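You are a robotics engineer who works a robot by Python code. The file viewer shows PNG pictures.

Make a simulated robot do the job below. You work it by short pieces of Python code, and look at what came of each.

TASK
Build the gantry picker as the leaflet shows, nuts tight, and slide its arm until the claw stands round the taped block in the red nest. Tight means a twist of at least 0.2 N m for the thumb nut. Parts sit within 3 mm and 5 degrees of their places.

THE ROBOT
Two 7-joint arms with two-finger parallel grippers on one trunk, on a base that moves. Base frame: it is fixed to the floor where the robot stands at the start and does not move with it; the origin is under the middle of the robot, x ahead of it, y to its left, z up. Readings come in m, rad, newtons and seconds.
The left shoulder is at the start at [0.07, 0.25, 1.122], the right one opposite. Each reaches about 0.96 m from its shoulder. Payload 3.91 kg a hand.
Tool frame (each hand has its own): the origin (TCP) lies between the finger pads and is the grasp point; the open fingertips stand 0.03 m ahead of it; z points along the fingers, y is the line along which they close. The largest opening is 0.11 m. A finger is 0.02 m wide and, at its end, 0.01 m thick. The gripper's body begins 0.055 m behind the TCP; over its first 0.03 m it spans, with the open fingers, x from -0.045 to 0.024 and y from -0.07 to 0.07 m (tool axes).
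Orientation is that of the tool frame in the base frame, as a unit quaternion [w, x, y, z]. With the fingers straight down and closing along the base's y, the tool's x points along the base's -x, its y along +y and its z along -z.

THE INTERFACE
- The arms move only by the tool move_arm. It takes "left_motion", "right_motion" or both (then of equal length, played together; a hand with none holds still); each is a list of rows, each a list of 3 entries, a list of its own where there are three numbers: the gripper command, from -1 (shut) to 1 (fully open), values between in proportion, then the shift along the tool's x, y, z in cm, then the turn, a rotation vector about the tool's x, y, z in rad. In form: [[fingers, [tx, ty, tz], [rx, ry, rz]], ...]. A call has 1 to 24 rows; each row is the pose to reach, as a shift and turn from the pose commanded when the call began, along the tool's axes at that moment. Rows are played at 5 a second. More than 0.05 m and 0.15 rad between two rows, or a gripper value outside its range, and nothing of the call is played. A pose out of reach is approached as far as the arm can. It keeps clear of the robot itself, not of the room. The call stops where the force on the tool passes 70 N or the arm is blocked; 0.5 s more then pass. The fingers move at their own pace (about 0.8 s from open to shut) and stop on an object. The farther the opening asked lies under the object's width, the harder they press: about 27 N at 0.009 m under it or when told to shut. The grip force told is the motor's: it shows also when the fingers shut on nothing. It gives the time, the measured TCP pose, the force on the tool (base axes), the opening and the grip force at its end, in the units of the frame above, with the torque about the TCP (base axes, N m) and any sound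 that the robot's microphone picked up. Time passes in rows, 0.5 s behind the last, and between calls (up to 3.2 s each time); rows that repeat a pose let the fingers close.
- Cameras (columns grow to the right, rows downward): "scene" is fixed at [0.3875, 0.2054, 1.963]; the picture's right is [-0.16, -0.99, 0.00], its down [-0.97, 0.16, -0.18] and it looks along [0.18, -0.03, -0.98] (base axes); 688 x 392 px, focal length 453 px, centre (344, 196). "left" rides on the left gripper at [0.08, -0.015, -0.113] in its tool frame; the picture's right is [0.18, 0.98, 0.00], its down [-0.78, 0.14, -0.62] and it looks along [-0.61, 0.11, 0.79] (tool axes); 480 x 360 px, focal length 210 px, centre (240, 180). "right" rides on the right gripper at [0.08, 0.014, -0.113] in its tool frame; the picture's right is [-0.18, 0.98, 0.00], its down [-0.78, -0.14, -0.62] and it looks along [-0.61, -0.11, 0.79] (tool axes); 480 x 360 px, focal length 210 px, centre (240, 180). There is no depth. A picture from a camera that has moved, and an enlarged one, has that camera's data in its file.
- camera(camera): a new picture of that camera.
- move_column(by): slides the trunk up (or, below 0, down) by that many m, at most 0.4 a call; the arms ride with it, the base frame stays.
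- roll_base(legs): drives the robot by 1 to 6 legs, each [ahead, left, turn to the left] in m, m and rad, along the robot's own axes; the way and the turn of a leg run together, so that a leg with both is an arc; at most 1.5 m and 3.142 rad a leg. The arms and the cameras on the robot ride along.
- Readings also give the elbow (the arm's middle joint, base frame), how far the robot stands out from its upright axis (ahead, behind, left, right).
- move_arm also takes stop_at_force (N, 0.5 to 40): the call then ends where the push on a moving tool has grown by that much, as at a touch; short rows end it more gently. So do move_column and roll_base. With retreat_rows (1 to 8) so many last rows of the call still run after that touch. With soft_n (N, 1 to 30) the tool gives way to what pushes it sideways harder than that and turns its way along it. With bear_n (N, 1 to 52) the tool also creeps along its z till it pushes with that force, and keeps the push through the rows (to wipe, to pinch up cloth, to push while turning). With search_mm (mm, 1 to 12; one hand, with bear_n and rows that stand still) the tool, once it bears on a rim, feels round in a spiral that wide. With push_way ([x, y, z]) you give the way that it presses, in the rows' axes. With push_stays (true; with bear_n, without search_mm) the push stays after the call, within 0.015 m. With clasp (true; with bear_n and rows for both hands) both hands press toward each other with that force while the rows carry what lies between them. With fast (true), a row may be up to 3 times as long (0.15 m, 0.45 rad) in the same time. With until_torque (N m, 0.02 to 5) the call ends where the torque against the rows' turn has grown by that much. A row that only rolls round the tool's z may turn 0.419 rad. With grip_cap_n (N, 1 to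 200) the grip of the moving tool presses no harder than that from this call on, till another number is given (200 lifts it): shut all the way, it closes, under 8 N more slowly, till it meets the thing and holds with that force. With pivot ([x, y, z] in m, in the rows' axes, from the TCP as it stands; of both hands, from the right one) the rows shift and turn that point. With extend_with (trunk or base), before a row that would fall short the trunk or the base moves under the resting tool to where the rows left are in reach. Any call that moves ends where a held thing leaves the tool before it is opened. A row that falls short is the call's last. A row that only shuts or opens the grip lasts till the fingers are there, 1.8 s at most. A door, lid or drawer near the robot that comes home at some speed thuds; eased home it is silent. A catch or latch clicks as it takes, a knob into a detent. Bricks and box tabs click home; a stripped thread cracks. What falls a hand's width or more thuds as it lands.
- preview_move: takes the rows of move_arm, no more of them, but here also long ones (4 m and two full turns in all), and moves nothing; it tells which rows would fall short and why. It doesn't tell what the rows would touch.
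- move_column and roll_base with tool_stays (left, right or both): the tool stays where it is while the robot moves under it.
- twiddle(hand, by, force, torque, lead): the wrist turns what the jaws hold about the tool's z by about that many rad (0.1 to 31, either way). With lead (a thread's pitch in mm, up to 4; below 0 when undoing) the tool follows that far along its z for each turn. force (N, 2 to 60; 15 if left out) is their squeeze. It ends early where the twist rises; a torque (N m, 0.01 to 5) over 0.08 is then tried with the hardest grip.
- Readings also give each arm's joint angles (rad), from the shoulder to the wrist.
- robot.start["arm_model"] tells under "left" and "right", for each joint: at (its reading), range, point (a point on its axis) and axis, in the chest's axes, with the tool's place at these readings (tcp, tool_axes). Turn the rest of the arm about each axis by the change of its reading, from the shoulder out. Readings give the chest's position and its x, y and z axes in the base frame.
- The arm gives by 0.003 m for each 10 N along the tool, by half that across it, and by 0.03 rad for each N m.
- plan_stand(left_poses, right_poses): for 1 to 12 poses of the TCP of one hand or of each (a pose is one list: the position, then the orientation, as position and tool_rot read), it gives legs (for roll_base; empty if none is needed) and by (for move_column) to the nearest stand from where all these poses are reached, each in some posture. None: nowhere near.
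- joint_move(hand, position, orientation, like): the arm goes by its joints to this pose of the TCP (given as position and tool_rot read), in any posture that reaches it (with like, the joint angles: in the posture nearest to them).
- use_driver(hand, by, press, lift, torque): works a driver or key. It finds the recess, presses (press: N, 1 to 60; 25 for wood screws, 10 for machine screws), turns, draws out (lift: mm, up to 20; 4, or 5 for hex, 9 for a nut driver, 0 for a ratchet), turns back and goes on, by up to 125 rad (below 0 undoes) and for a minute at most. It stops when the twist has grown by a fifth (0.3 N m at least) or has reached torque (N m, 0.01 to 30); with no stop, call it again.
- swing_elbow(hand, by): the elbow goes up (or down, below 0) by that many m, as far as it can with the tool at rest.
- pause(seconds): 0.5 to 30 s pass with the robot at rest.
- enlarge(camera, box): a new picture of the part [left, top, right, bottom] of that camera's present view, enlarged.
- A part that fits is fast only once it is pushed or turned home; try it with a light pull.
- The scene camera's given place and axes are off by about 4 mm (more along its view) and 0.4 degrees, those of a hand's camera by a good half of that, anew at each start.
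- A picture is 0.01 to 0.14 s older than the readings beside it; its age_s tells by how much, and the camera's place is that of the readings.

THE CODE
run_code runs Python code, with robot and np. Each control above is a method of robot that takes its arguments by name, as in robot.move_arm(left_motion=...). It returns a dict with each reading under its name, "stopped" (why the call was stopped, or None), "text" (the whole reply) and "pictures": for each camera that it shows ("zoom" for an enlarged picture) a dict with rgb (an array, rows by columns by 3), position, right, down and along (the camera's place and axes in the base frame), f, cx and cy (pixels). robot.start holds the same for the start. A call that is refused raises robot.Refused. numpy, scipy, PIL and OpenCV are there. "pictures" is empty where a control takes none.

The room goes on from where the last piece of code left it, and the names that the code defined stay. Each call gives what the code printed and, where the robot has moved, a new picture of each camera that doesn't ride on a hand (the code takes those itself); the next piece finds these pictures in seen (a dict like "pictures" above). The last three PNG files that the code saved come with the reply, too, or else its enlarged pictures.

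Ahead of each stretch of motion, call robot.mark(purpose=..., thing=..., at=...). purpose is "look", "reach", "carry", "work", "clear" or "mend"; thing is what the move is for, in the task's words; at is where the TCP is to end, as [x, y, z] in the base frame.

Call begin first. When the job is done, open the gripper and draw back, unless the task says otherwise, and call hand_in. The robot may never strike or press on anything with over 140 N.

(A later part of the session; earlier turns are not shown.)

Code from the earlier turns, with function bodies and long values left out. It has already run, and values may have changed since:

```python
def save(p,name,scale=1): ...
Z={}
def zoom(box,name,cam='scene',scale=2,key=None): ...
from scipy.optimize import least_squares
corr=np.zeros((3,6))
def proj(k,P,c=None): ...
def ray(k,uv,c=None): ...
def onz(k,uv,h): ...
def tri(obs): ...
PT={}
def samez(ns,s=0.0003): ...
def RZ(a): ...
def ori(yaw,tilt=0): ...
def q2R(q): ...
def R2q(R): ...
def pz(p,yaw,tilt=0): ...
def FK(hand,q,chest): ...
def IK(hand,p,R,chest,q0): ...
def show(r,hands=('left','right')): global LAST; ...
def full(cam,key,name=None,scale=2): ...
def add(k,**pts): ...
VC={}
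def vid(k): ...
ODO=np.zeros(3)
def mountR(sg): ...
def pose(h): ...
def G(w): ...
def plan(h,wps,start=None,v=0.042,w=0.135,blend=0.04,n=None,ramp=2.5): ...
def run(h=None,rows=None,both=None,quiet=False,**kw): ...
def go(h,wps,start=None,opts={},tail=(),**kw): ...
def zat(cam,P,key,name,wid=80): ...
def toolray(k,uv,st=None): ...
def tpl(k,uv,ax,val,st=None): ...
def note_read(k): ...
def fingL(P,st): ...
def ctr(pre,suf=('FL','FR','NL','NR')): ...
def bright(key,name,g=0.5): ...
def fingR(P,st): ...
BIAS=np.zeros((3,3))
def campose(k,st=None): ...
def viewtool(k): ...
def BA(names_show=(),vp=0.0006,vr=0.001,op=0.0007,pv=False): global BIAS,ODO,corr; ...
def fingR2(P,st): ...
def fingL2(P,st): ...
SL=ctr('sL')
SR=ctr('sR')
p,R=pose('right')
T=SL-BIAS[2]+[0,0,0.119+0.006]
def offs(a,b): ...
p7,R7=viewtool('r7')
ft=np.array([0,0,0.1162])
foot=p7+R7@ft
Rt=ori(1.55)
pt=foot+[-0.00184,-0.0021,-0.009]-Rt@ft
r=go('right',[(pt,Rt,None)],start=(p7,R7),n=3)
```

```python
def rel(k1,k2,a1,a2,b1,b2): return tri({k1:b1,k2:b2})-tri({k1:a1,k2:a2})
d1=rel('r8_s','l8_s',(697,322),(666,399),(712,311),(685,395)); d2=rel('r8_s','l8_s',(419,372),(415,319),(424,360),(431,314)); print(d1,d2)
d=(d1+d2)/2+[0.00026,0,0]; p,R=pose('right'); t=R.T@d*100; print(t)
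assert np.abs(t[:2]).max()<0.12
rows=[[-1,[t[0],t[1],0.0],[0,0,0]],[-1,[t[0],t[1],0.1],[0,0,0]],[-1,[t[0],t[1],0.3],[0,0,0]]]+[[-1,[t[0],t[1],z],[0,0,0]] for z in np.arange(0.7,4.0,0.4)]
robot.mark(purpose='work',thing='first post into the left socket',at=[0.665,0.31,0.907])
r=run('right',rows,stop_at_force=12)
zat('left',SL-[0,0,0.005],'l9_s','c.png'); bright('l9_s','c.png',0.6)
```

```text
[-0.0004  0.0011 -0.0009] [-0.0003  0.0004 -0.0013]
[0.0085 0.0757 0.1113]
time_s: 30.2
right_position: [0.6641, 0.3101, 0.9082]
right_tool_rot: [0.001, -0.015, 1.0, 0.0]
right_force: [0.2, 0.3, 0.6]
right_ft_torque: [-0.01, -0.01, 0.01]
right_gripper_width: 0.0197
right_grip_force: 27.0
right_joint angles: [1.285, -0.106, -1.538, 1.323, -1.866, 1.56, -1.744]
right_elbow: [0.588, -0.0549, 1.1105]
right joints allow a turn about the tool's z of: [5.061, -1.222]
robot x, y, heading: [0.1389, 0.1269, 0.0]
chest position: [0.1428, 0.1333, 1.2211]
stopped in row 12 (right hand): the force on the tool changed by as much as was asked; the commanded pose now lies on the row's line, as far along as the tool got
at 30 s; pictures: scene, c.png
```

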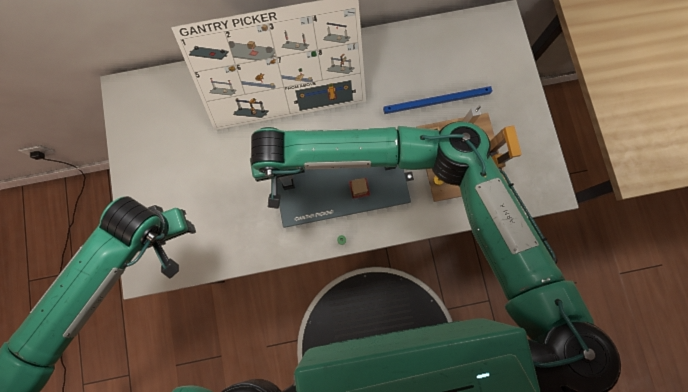

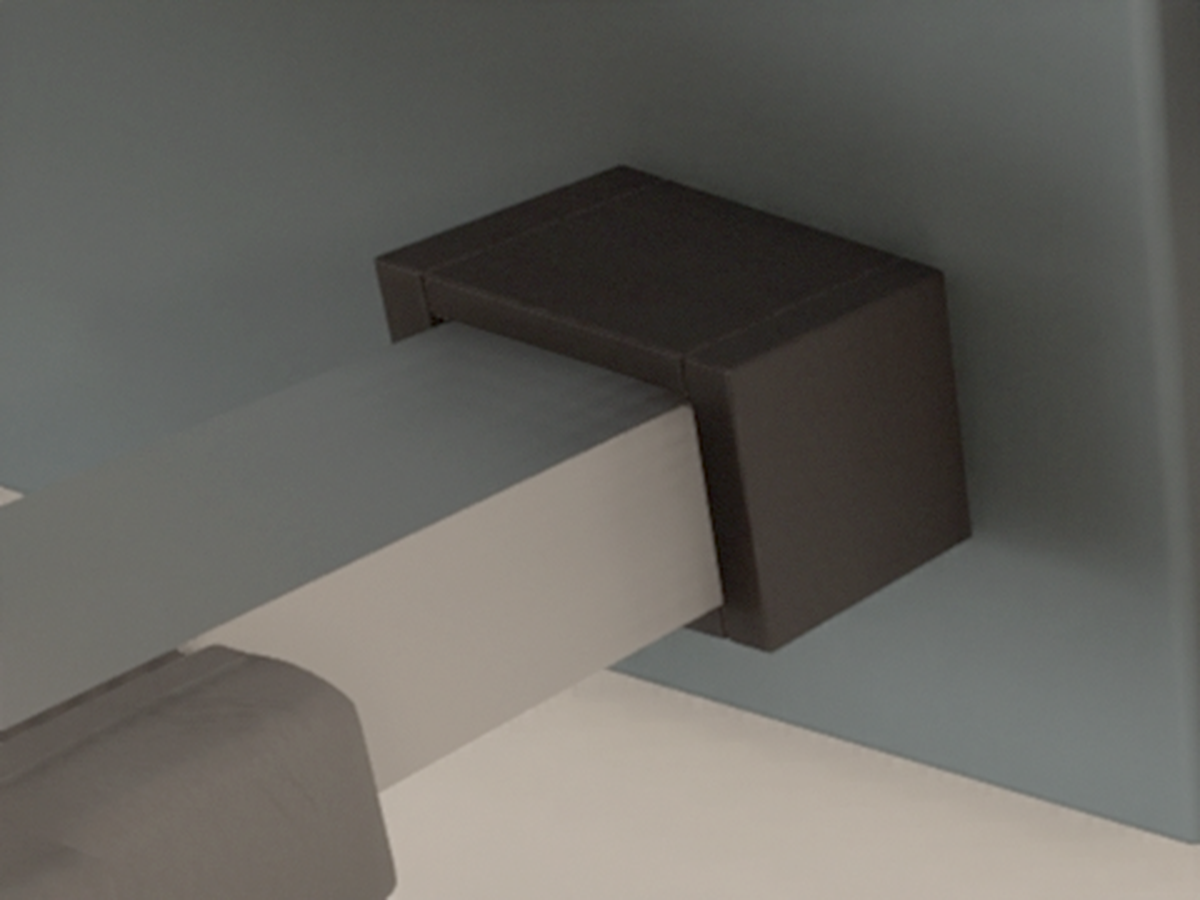

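```python
still=lambda n,g=-1:[[g,[0,0,0],[0,0,0]] for _ in range(n)]
zat('right',SL,'r9_s','a.png')
r=run('right',still(5),bear_n=25)
zat('right',SL,'r10_s','a.png'); zat('left',SL-[0,0,0.005],'l10_s','b.png'); bright('l10_s','b.png',0.6)
zoom([195,145,275,205],'c.png',cam='right',key='r10_top',scale=2.5); bright('r10_top','c.png',0.6)
```

```text
time_s: 31.3
right_position: [0.6636, 0.3102, 0.908]
right_tool_rot: [0.002, -0.014, 1.0, 0.0]
right_force: [0.1, -1.4, 25.7]
right_mean force: [0.41, -0.64, 18.48]
right_ft_torque: [-0.09, -0.02, 0.0]
right_gripper_width: 0.0197
right_grip_force: 27.1
right_joint angles: [1.285, -0.11, -1.539, 1.318, -1.869, 1.557, -1.745]
right_elbow: [0.5902, -0.0538, 1.1105]
right joints allow a turn about the tool's z of: [5.061, -1.222]
robot x, y, heading: [0.1389, 0.1268, 0.0]
chest position: [0.1405, 0.1314, 1.2206]
at 31 s; pictures: scene, a.png, b.png, c.png
```

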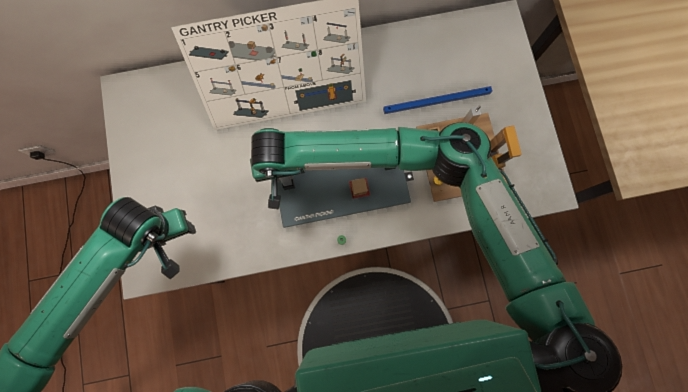

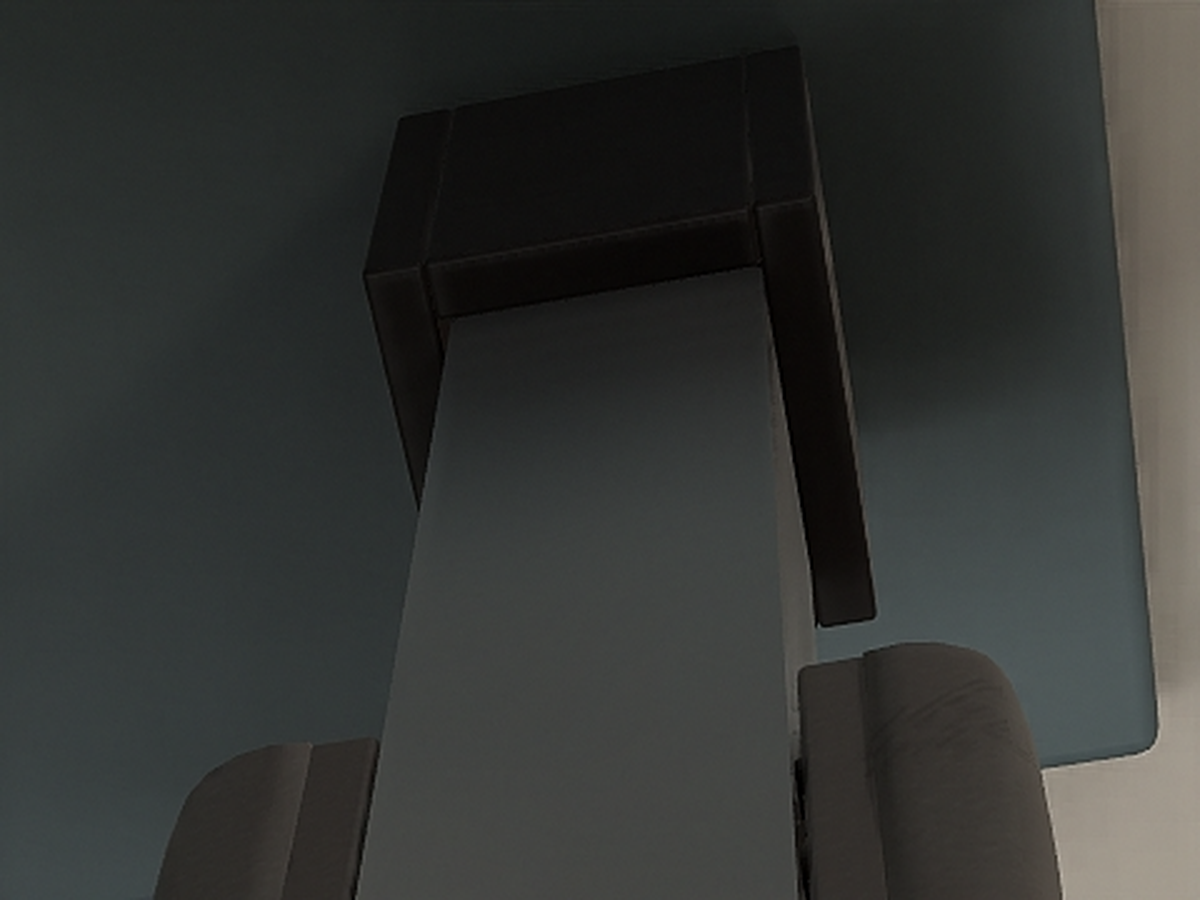

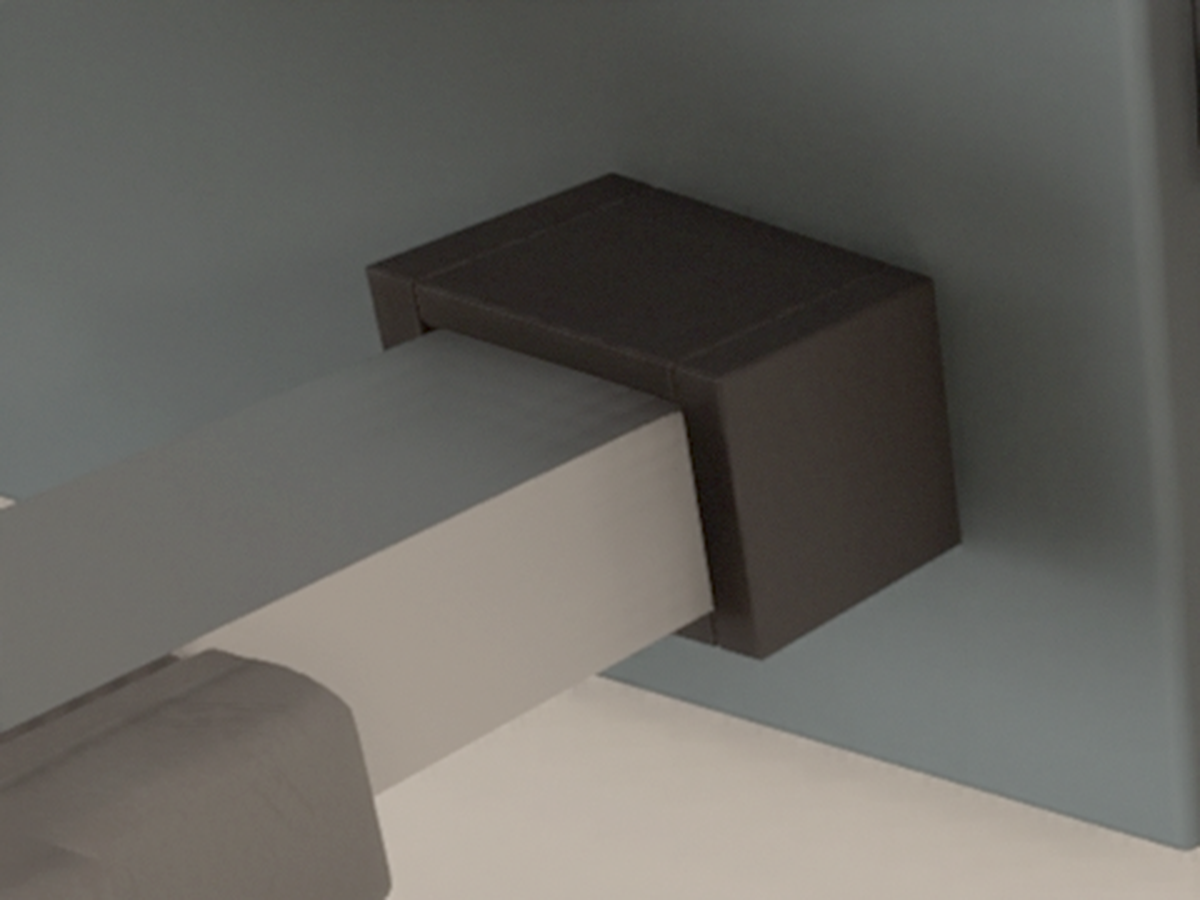

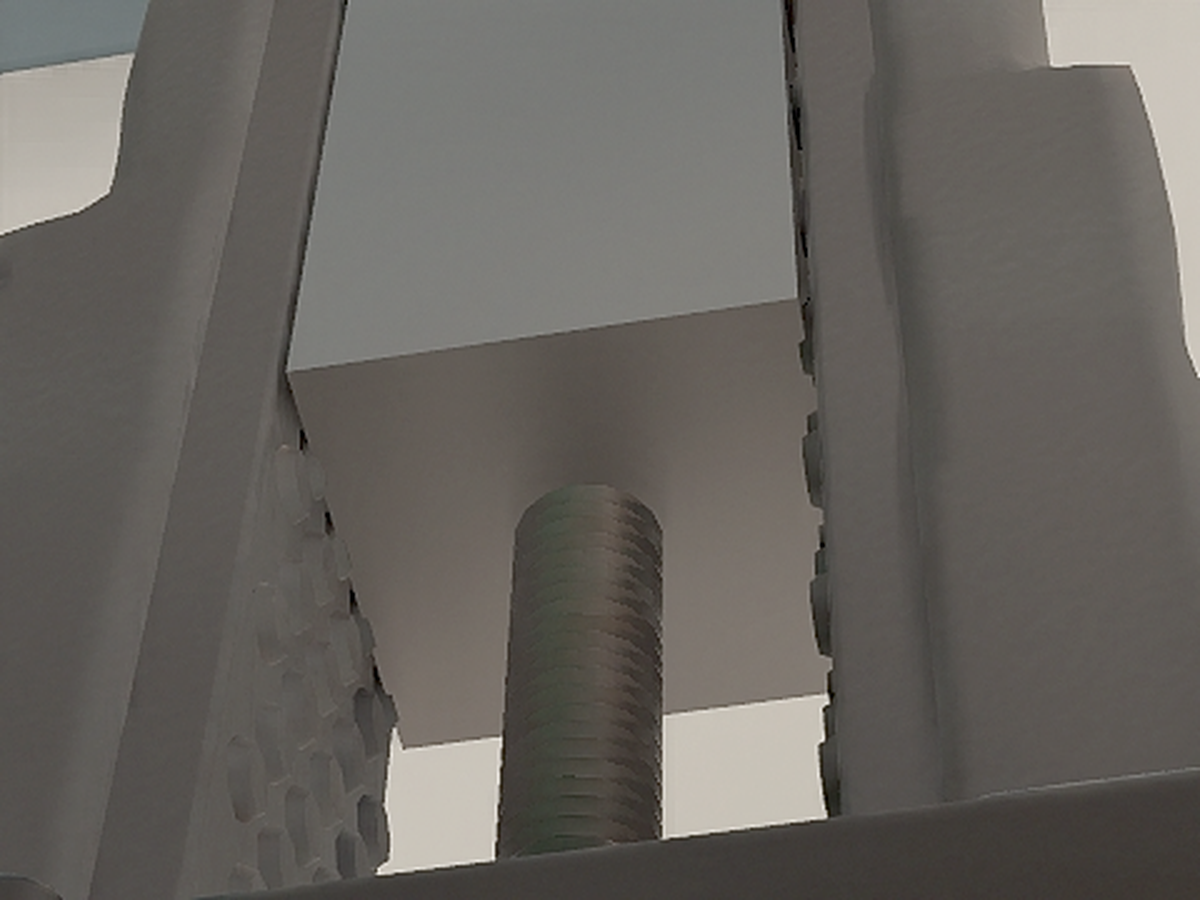

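```python
def locate(k,**pts):
    "fit one view's pose error on known points"
    campose(k); v=Z[k]['vid']
    def f(x):
        st=(corr,{v:x},ODO,BIAS)
        return np.concatenate([x/([0.001]*3+[0.001]*3)]+[(proj(k,PT[n],st)-uv)/1.5 for n,uv in pts.items()])
    s=least_squares(f,np.zeros(6),x_scale=1e-3); VC[v]=s.x; print(k,np.round(s.x*1e3,2),np.round(s.fun[6:]*1.5,1)); return viewtool(k)
p,R=locate('r10_s',sLNR=(363,274),sLNL=(813,197),sLFL=(877,618),sLNRb=(399,118),sLNLb=(799,45)); print(p,'foot z',(p+R@ft)[2],'plate',PT['sLNRb'][2],PT['sLNLb'][2])
r=run('right',[[-1,[0,0,-z],[0,0,0]] for z in (0.08,0.16,0.24,0.24,0.24)])
```

```text
r10_s [ 0.46 -0.92 -1.17 -0.11 -0.54 -0.35] [ 1.4 -0.1 -0.1 -3.1 -2.1  1.5  0.6  0.4  0.   1.5]
[0.664  0.3103 0.908 ] foot z 0.7917638708271985 plate 0.7908555937477827 0.7909895448039612
time_s: 32.4
right_position: [0.6637, 0.3101, 0.9081]
right_tool_rot: [0.003, -0.016, 1.0, 0.001]
right_force: [1.5, -1.1, 18.0]
right_mean force: [0.3, -0.09, 17.92]
right_ft_torque: [0.0, -0.01, -0.01]
right_gripper_width: 0.0197
right_grip_force: 26.7
right_joint angles: [1.285, -0.108, -1.539, 1.321, -1.868, 1.555, -1.745]
right_elbow: [0.5902, -0.0538, 1.1105]
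right joints allow a turn about the tool's z of: [5.061, -1.222]
robot x, y, heading: [0.1389, 0.1269, 0.0]
chest position: [0.1407, 0.1325, 1.2209]
at 32 s; pictures: scene
```

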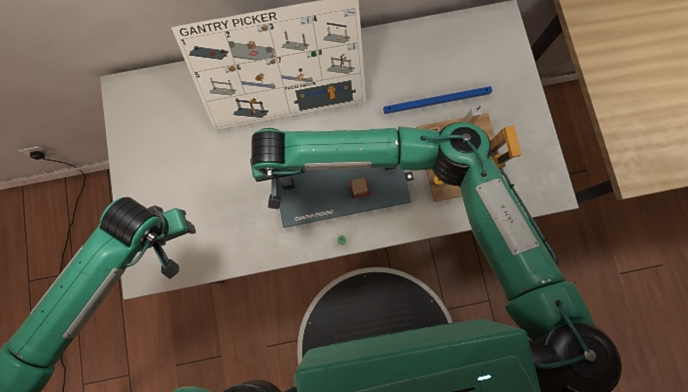

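```python
r=run('right',[[-1,[0,0,-z],[0,0,0]] for z in (0.3,0.55,0.69,0.69,0.69)])
zat('right',SL,'r11_s','a.png')
```

```text
time_s: 33.5
right_position: [0.6639, 0.3098, 0.9081]
right_tool_rot: [0.002, -0.015, 1.0, 0.002]
right_force: [0.3, 1.4, 4.1]
right_mean force: [0.14, 1.71, 4.11]
right_ft_torque: [0.14, -0.08, -0.01]
right_gripper_width: 0.0197
right_grip_force: 27.5
right_joint angles: [1.286, -0.105, -1.539, 1.326, -1.866, 1.555, -1.742]
right_elbow: [0.5883, -0.0585, 1.1108]
right joints allow a turn about the tool's z of: [5.061, -1.222]
robot x, y, heading: [0.1389, 0.1269, 0.0]
chest position: [0.1409, 0.1335, 1.2205]
at 34 s; pictures: scene, a.png
```

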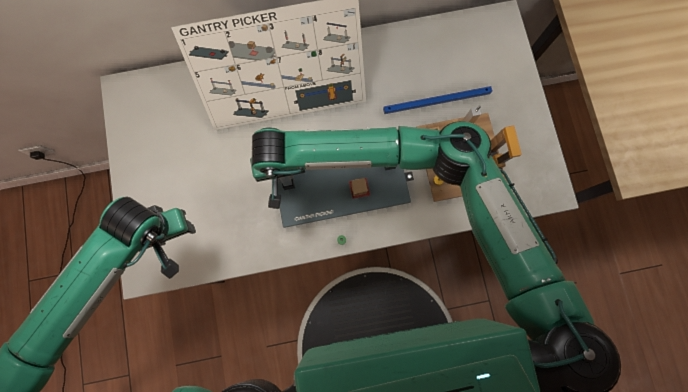

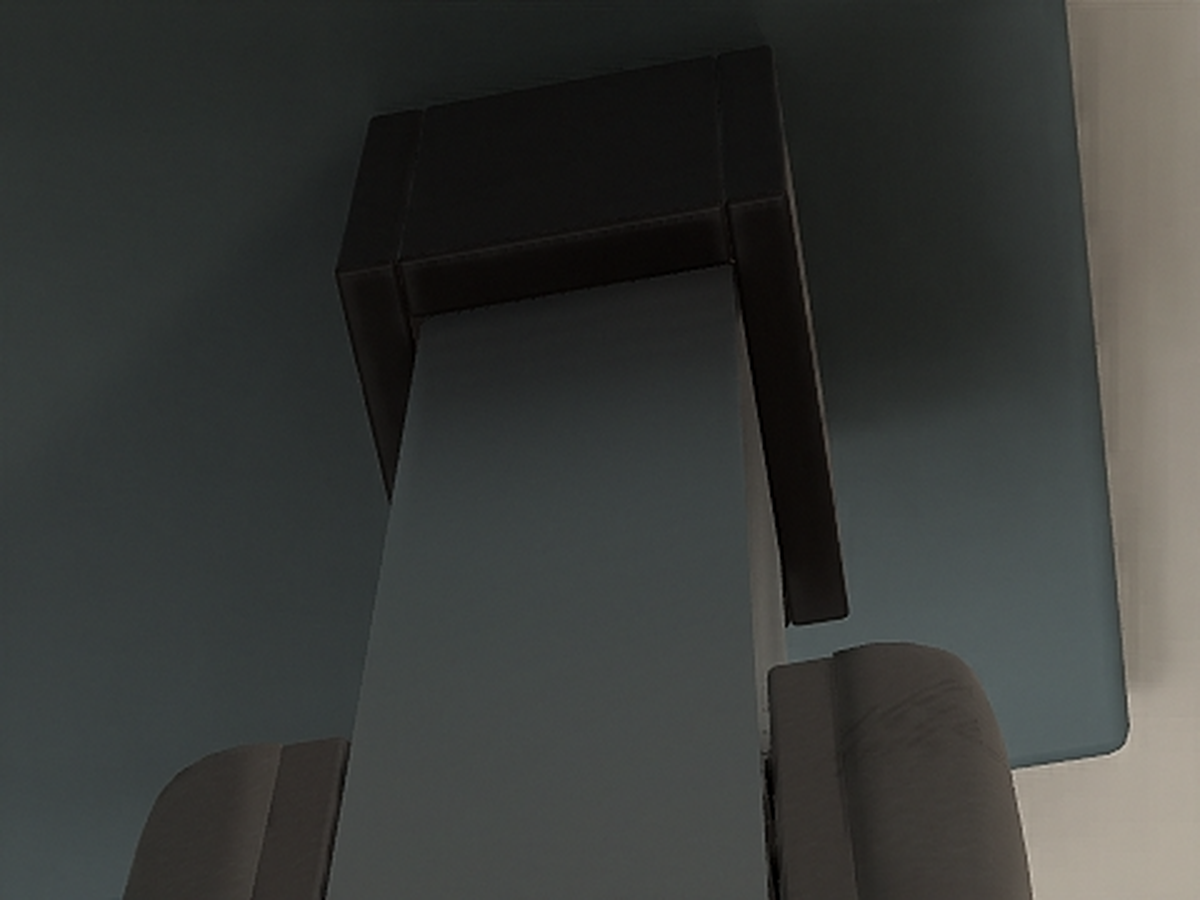

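```python
r=run('right',[[-1,[0,0,-z],[0,0,0]] for z in (0.2,0.42,0.42,0.42)])
zat('right',SL,'r12_s','a.png')
```

```text
time_s: 34.4
right_position: [0.6629, 0.3089, 0.9104]
right_tool_rot: [0.0, -0.014, 1.0, 0.0]
right_force: [-0.4, -0.5, -1.0]
right_mean force: [0.05, 0.13, -0.91]
right_ft_torque: [0.04, 0.02, -0.01]
right_gripper_width: 0.0197
right_grip_force: 27.4
right_joint angles: [1.29, -0.105, -1.538, 1.328, -1.861, 1.562, -1.74]
right_elbow: [0.5909, -0.0579, 1.1135]
right joints allow a turn about the tool's z of: [5.061, -1.222]
robot x, y, heading: [0.1389, 0.1268, 0.0]
chest position: [0.1413, 0.1335, 1.2205]
at 34 s; pictures: scene, a.png
```

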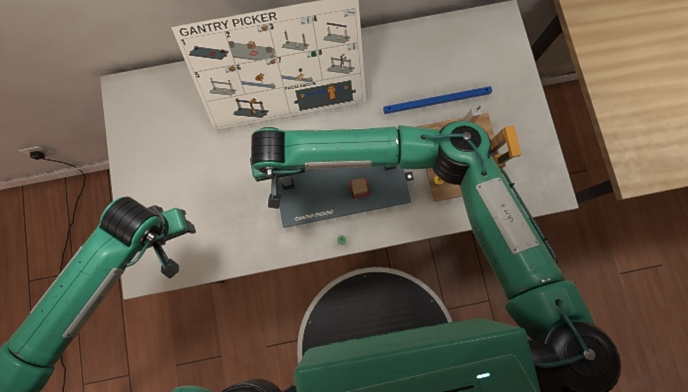

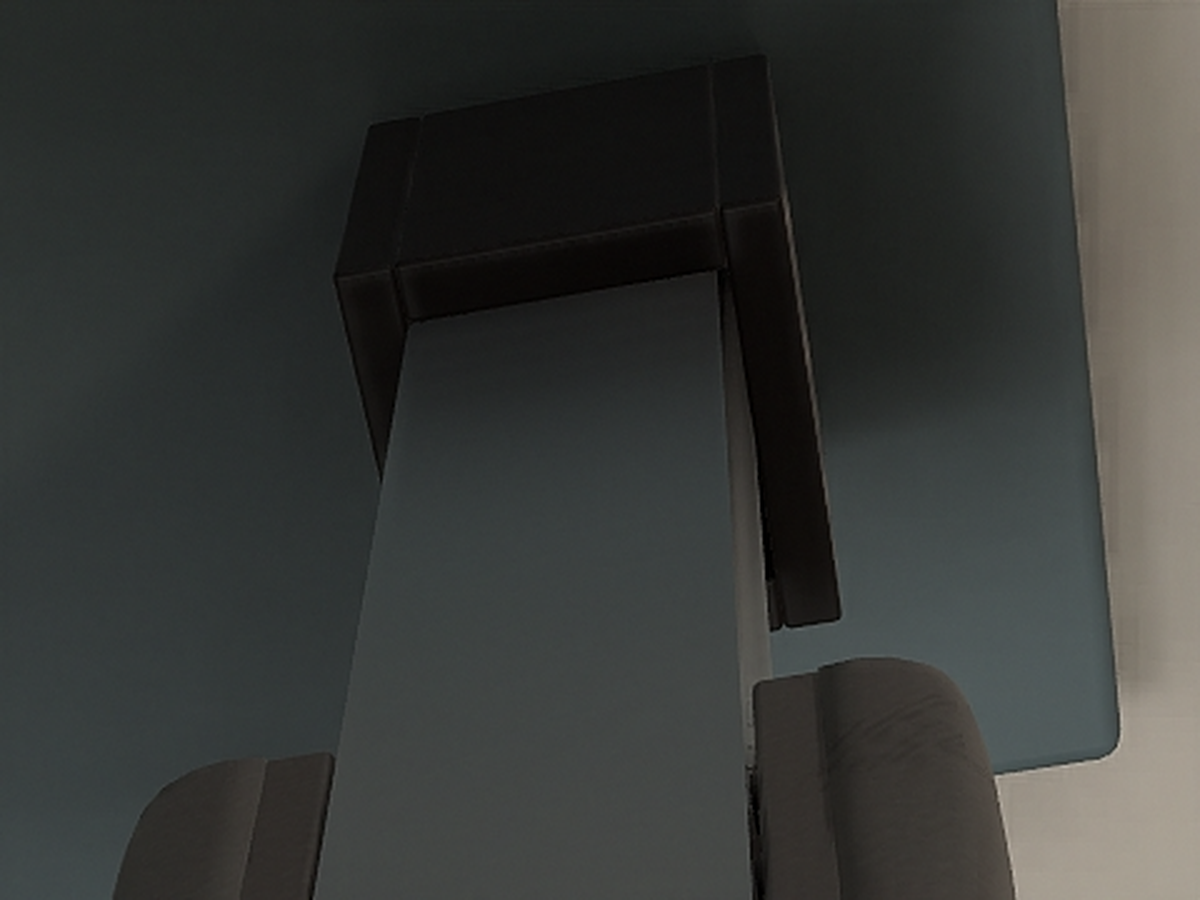

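```python
r=run('right',still(7),bear_n=42)
F=r['right_force'][2]; back=F/2.2*0.1+0.2
r=run('right',[[-1,[0,0,-z],[0,0,0]] for z in (back*0.4,back*0.8,back,back,back)])
zoom([195,145,275,205],'c.png',cam='right',key='r13_top',scale=2.5); bright('r13_top','c.png',0.6)
```

```text
time_s: 36.1
right_position: [0.6642, 0.3092, 0.9026]
right_tool_rot: [0.002, -0.016, 1.0, -0.001]
right_force: [-1.0, -2.8, 40.6]
right_mean force: [-0.4, -1.46, 24.25]
right_ft_torque: [-0.27, 0.12, -0.02]
right_gripper_width: 0.0197
right_grip_force: 26.8
right_joint angles: [1.279, -0.112, -1.55, 1.306, -1.869, 1.545, -1.754]
right_elbow: [0.5877, -0.0567, 1.1081]
right joints allow a turn about the tool's z of: [5.061, -1.222]
robot x, y, heading: [0.1389, 0.1268, 0.0]
chest position: [0.1394, 0.1319, 1.2213]
time_s: 37.2
right_position: [0.6645, 0.3085, 0.904]
right_tool_rot: [0.001, -0.015, 1.0, 0.0]
right_force: [-0.7, -0.8, 0.0]
right_mean force: [0.0, 0.09, -1.07]
right_ft_torque: [0.0, -0.03, -0.01]
right_gripper_width: 0.0197
right_grip_force: 27.0
right_joint angles: [1.286, -0.106, -1.548, 1.321, -1.862, 1.55, -1.744]
right_elbow: [0.589, -0.0562, 1.1109]
right joints allow a turn about the tool's z of: [5.061, -1.222]
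robot x, y, heading: [0.1389, 0.1269, 0.0]
chest position: [0.1428, 0.1334, 1.2205]
at 37 s; pictures: scene, c.png
```

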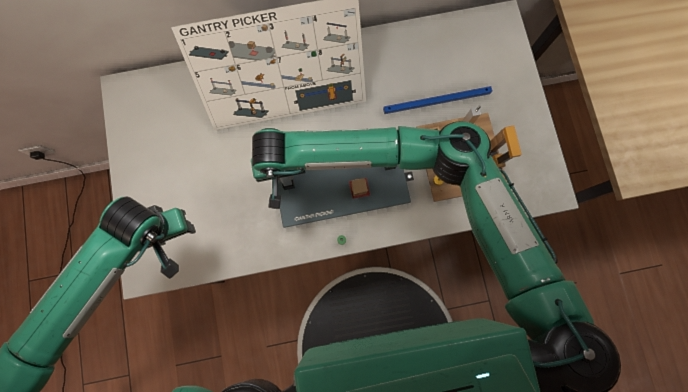

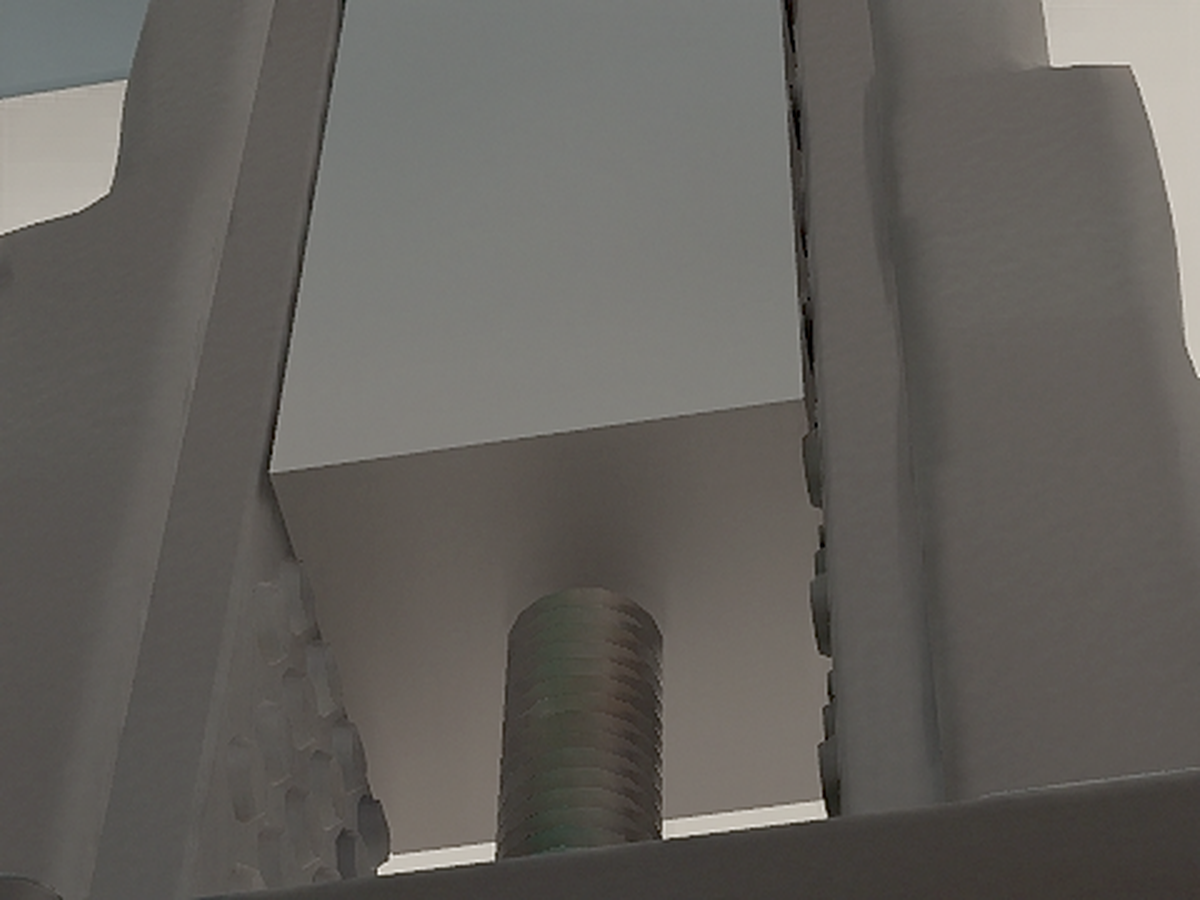

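```python
print('top in tool before/after',tpl('r10_top',(287,373),0,0.0099),tpl('r13_top',(270,472),0,0.0099))
r=run('right',[[-1,[0,0,z],[0,0,0]] for z in (0.15,0.3)])
robot.mark(purpose='clear',thing='first post',at=[0.6645,0.31,1.0])
r=run('right',[[G(0.046),[0,0,-0.1],[0,0,0]]])
P2=(PT['p2NR']+PT['p2FL'])/2-BIAS[2]; P2[2]=0.907; print(P2)
p,R=pose('right')
robot.mark(purpose='reach',thing='second post',at=P2.tolist())
r=go('right',[([p[0],p[1],1.025],None,None),([P2[0],P2[1],1.035],ori(1.55),None),(P2,None,None)],blend=0.04,ramp=4)
full('right','r14','a.png'); note_read('r14'); zoom([195,145,275,205],'b.png',cam='right',key='r14_top',scale=2.5); bright('r14_top','b.png',0.6)
zat('scene',SL+[0,0,0.08],'s14','c.png',wid=115)
```

```text
top in tool before/after [ 0.0099 -0.01   -0.0125] [ 0.0099 -0.01   -0.0188]
time_s: 37.8
right_position: [0.6644, 0.308, 0.9015]
right_tool_rot: [0.001, -0.014, 1.0, 0.002]
right_force: [0.3, 1.8, -0.8]
right_ft_torque: [0.1, -0.07, -0.03]
right_gripper_width: 0.0197
right_grip_force: 26.7
right_joint angles: [1.283, -0.103, -1.55, 1.325, -1.866, 1.543, -1.742]
right_elbow: [0.5892, -0.0573, 1.1101]
right joints allow a turn about the tool's z of: [5.061, -1.222]
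robot x, y, heading: [0.1389, 0.1269, 0.0]
chest position: [0.1429, 0.1335, 1.2207]
time_s: 38.4
right_position: [0.6643, 0.3083, 0.9016]
right_tool_rot: [-0.001, -0.015, 1.0, -0.002]
right_force: [-0.6, -0.4, 0.5]
right_ft_torque: [-0.03, 0.0, -0.02]
right_gripper_width: 0.0457
right_grip_force: 0.1
right_joint angles: [1.285, -0.11, -1.552, 1.318, -1.862, 1.552, -1.744]
right_elbow: [0.5878, -0.0563, 1.1084]
right joints allow a turn about the tool's z of: [5.061, -1.222]
robot x, y, heading: [0.1389, 0.1268, 0.0]
chest position: [0.1428, 0.1334, 1.2207]
[ 0.7362 -0.1738  0.907 ]
time_s: 43.0
right_position: [0.7383, -0.1739, 0.9062]
right_tool_rot: [-0.001, -0.014, 1.0, -0.001]
right_force: [-0.6, -0.7, -0.6]
right_ft_torque: [0.02, -0.02, 0.05]
right_gripper_width: 0.0457
right_grip_force: 0.1
right_joint angles: [1.213, 0.901, -1.395, 1.691, -1.806, 1.491, -2.389]
right_elbow: [0.4543, -0.42, 1.1301]
right joints allow a turn about the tool's z of: [5.585, -0.524]
robot x, y, heading: [0.1389, 0.1268, 0.0]
chest position: [0.1412, 0.13, 1.2196]
at 43 s; pictures: scene, a.png, b.png, c.png
```

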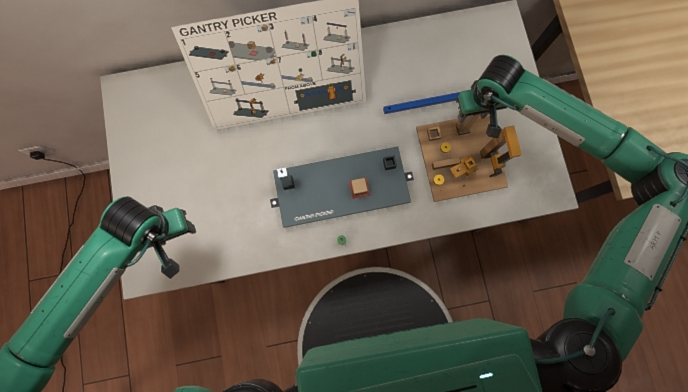

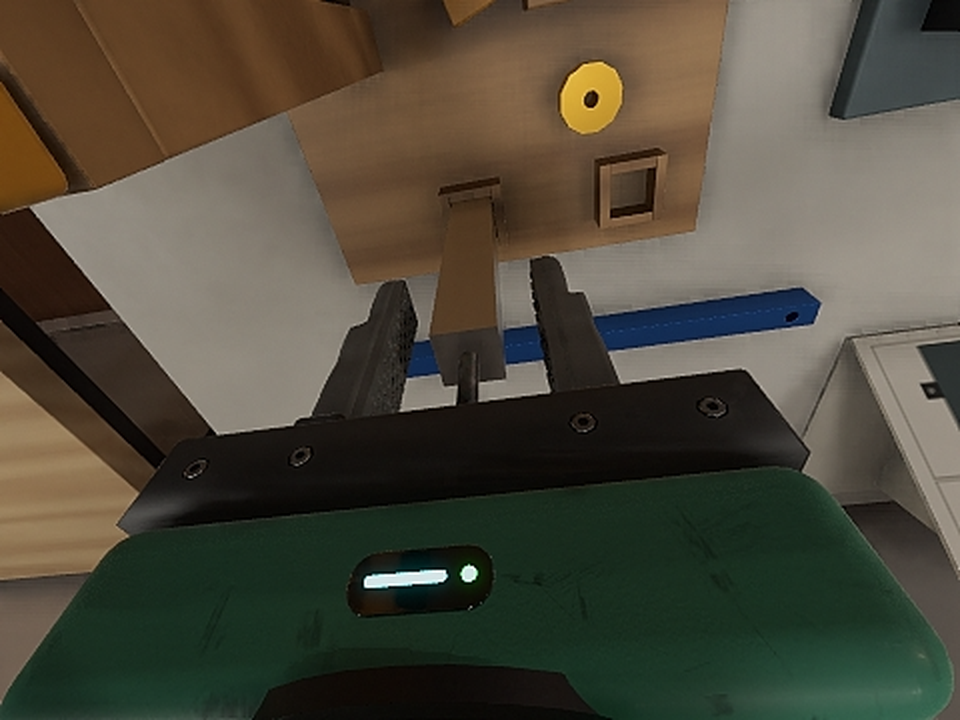

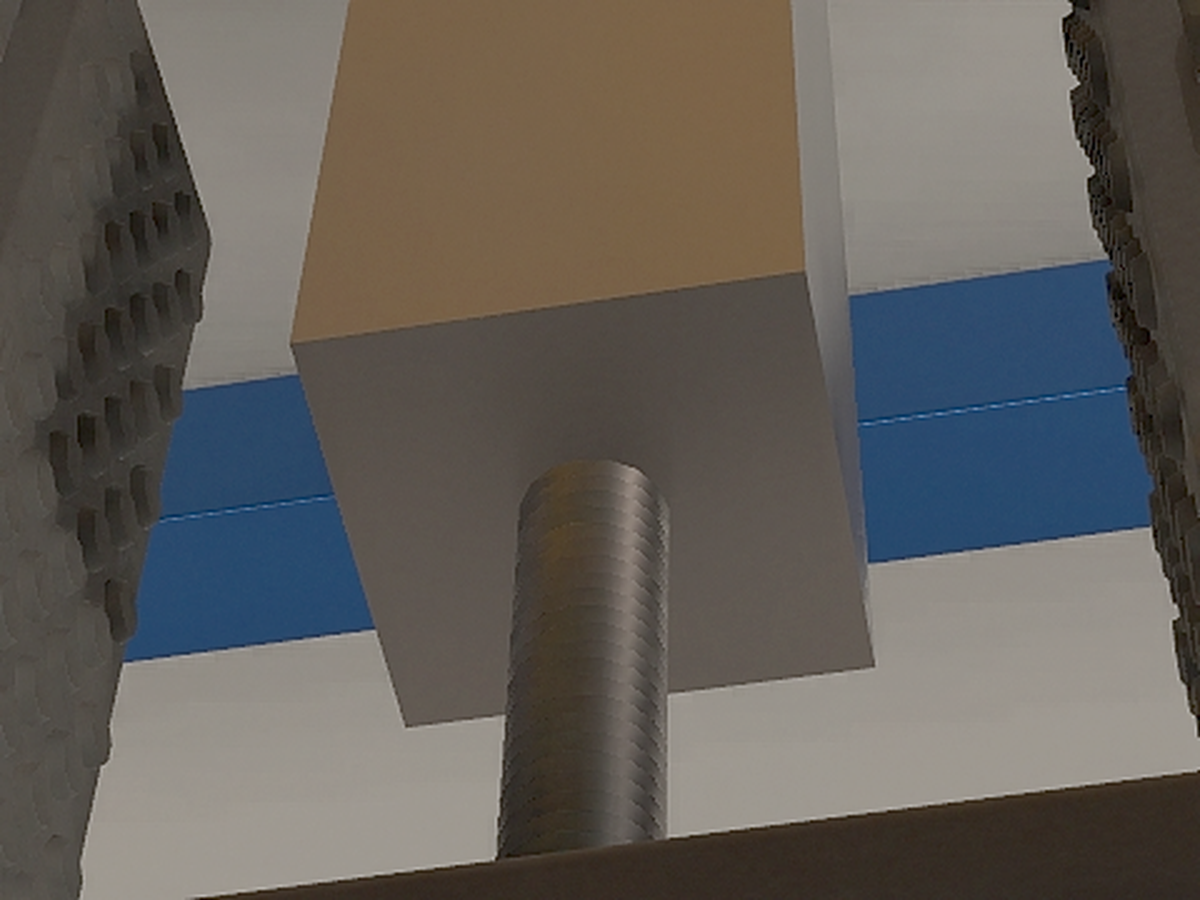

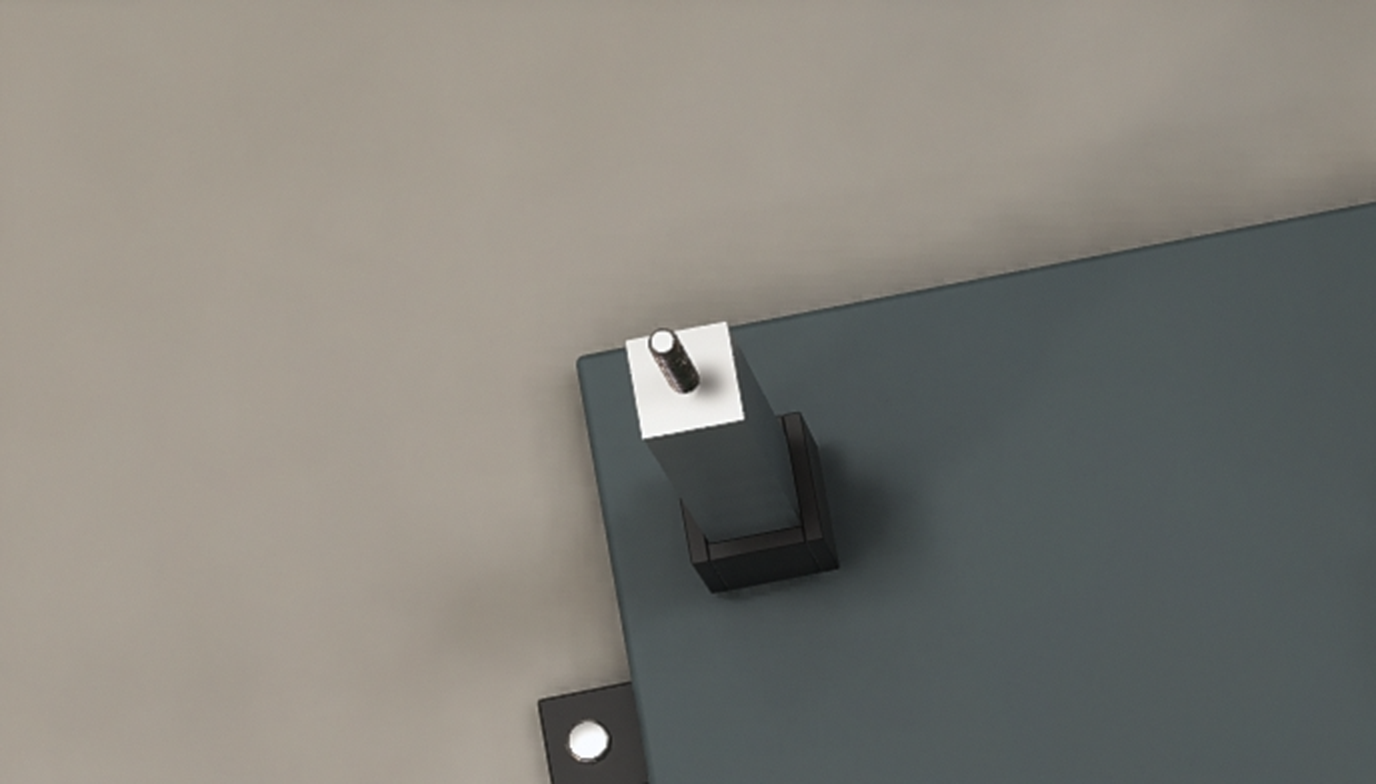

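```python
cs=np.array([tpl('r14_top',uv,2,-0.0122) for uv in [(290,345),(805,271),(875,666),(407,727)]]); c=cs.mean(0)*100; print(cs,c)
add('r14_top',p2NR=(290,345),p2NL=(805,271),p2FL=(875,666))
z=robot.enlarge(camera='right',box=[255,20,335,80])['pictures']['zoom']; z['scale']=2.5; Z['r14_nut']=z
r=run('right',[[G(0.034),[c[0],c[1],0],[0,0,0]],[-1,[c[0],c[1],0],[0,0,0]]])
assert 0.016<r['right_gripper_width']<0.022
p,R=pose('right'); T=np.array([SR[0],SR[1],0.9435])
robot.mark(purpose='carry',thing='second post',at=[float(T[0]),float(T[1]),0.908])
r=go('right',[(p+[0,0,0.07],None,None),([T[0],T[1],0.98],ori(1.55),None),(T,None,None)],blend=0.03,ramp=4)
full('right','r15','a.png'); note_read('r15'); zat('right',SR,'r15_s','b.png'); bright('r15_s','b.png',0.6); zat('scene',SR,'s15','c.png',wid=115); bright('s15','c.png',0.6)
```

```text
[[ 0.011  -0.0096 -0.0122]
 [ 0.0109  0.0104 -0.0122]
 [-0.009   0.0104 -0.0122]
 [-0.009  -0.0096 -0.0122]] [ 0.0966  0.0403 -1.22  ]
time_s: 43.7
right_position: [0.7366, -0.1733, 0.9056]
right_tool_rot: [0.0, -0.015, 1.0, 0.002]
right_force: [0.0, -0.7, -0.3]
right_ft_torque: [-0.01, -0.01, 0.01]
right_gripper_width: 0.0194
right_grip_force: 27.4
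right_joint angles: [1.211, 0.902, -1.393, 1.696, -1.803, 1.489, -2.388]
right_elbow: [0.454, -0.4202, 1.1316]
right joints allow a turn about the tool's z of: [5.411, -0.524]
robot x, y, heading: [0.1389, 0.1269, 0.0]
chest position: [0.1413, 0.13, 1.2196]
time_s: 46.4
right_position: [0.6725, 0.0397, 0.9434]
right_tool_rot: [0.0, -0.015, 1.0, 0.002]
right_force: [0.7, -0.3, -1.0]
right_ft_torque: [0.0, 0.02, 0.0]
right_gripper_width: 0.0194
right_grip_force: 27.1
right_joint angles: [1.26, 0.548, -1.414, 1.862, -1.829, 1.634, -1.885]
right_elbow: [0.5423, -0.3137, 1.1143]
right joints allow a turn about the tool's z of: [5.061, -1.047]
robot x, y, heading: [0.1389, 0.1268, 0.0]
chest position: [0.1426, 0.1321, 1.2218]
at 46 s; pictures: scene, a.png, b.png, c.png
```

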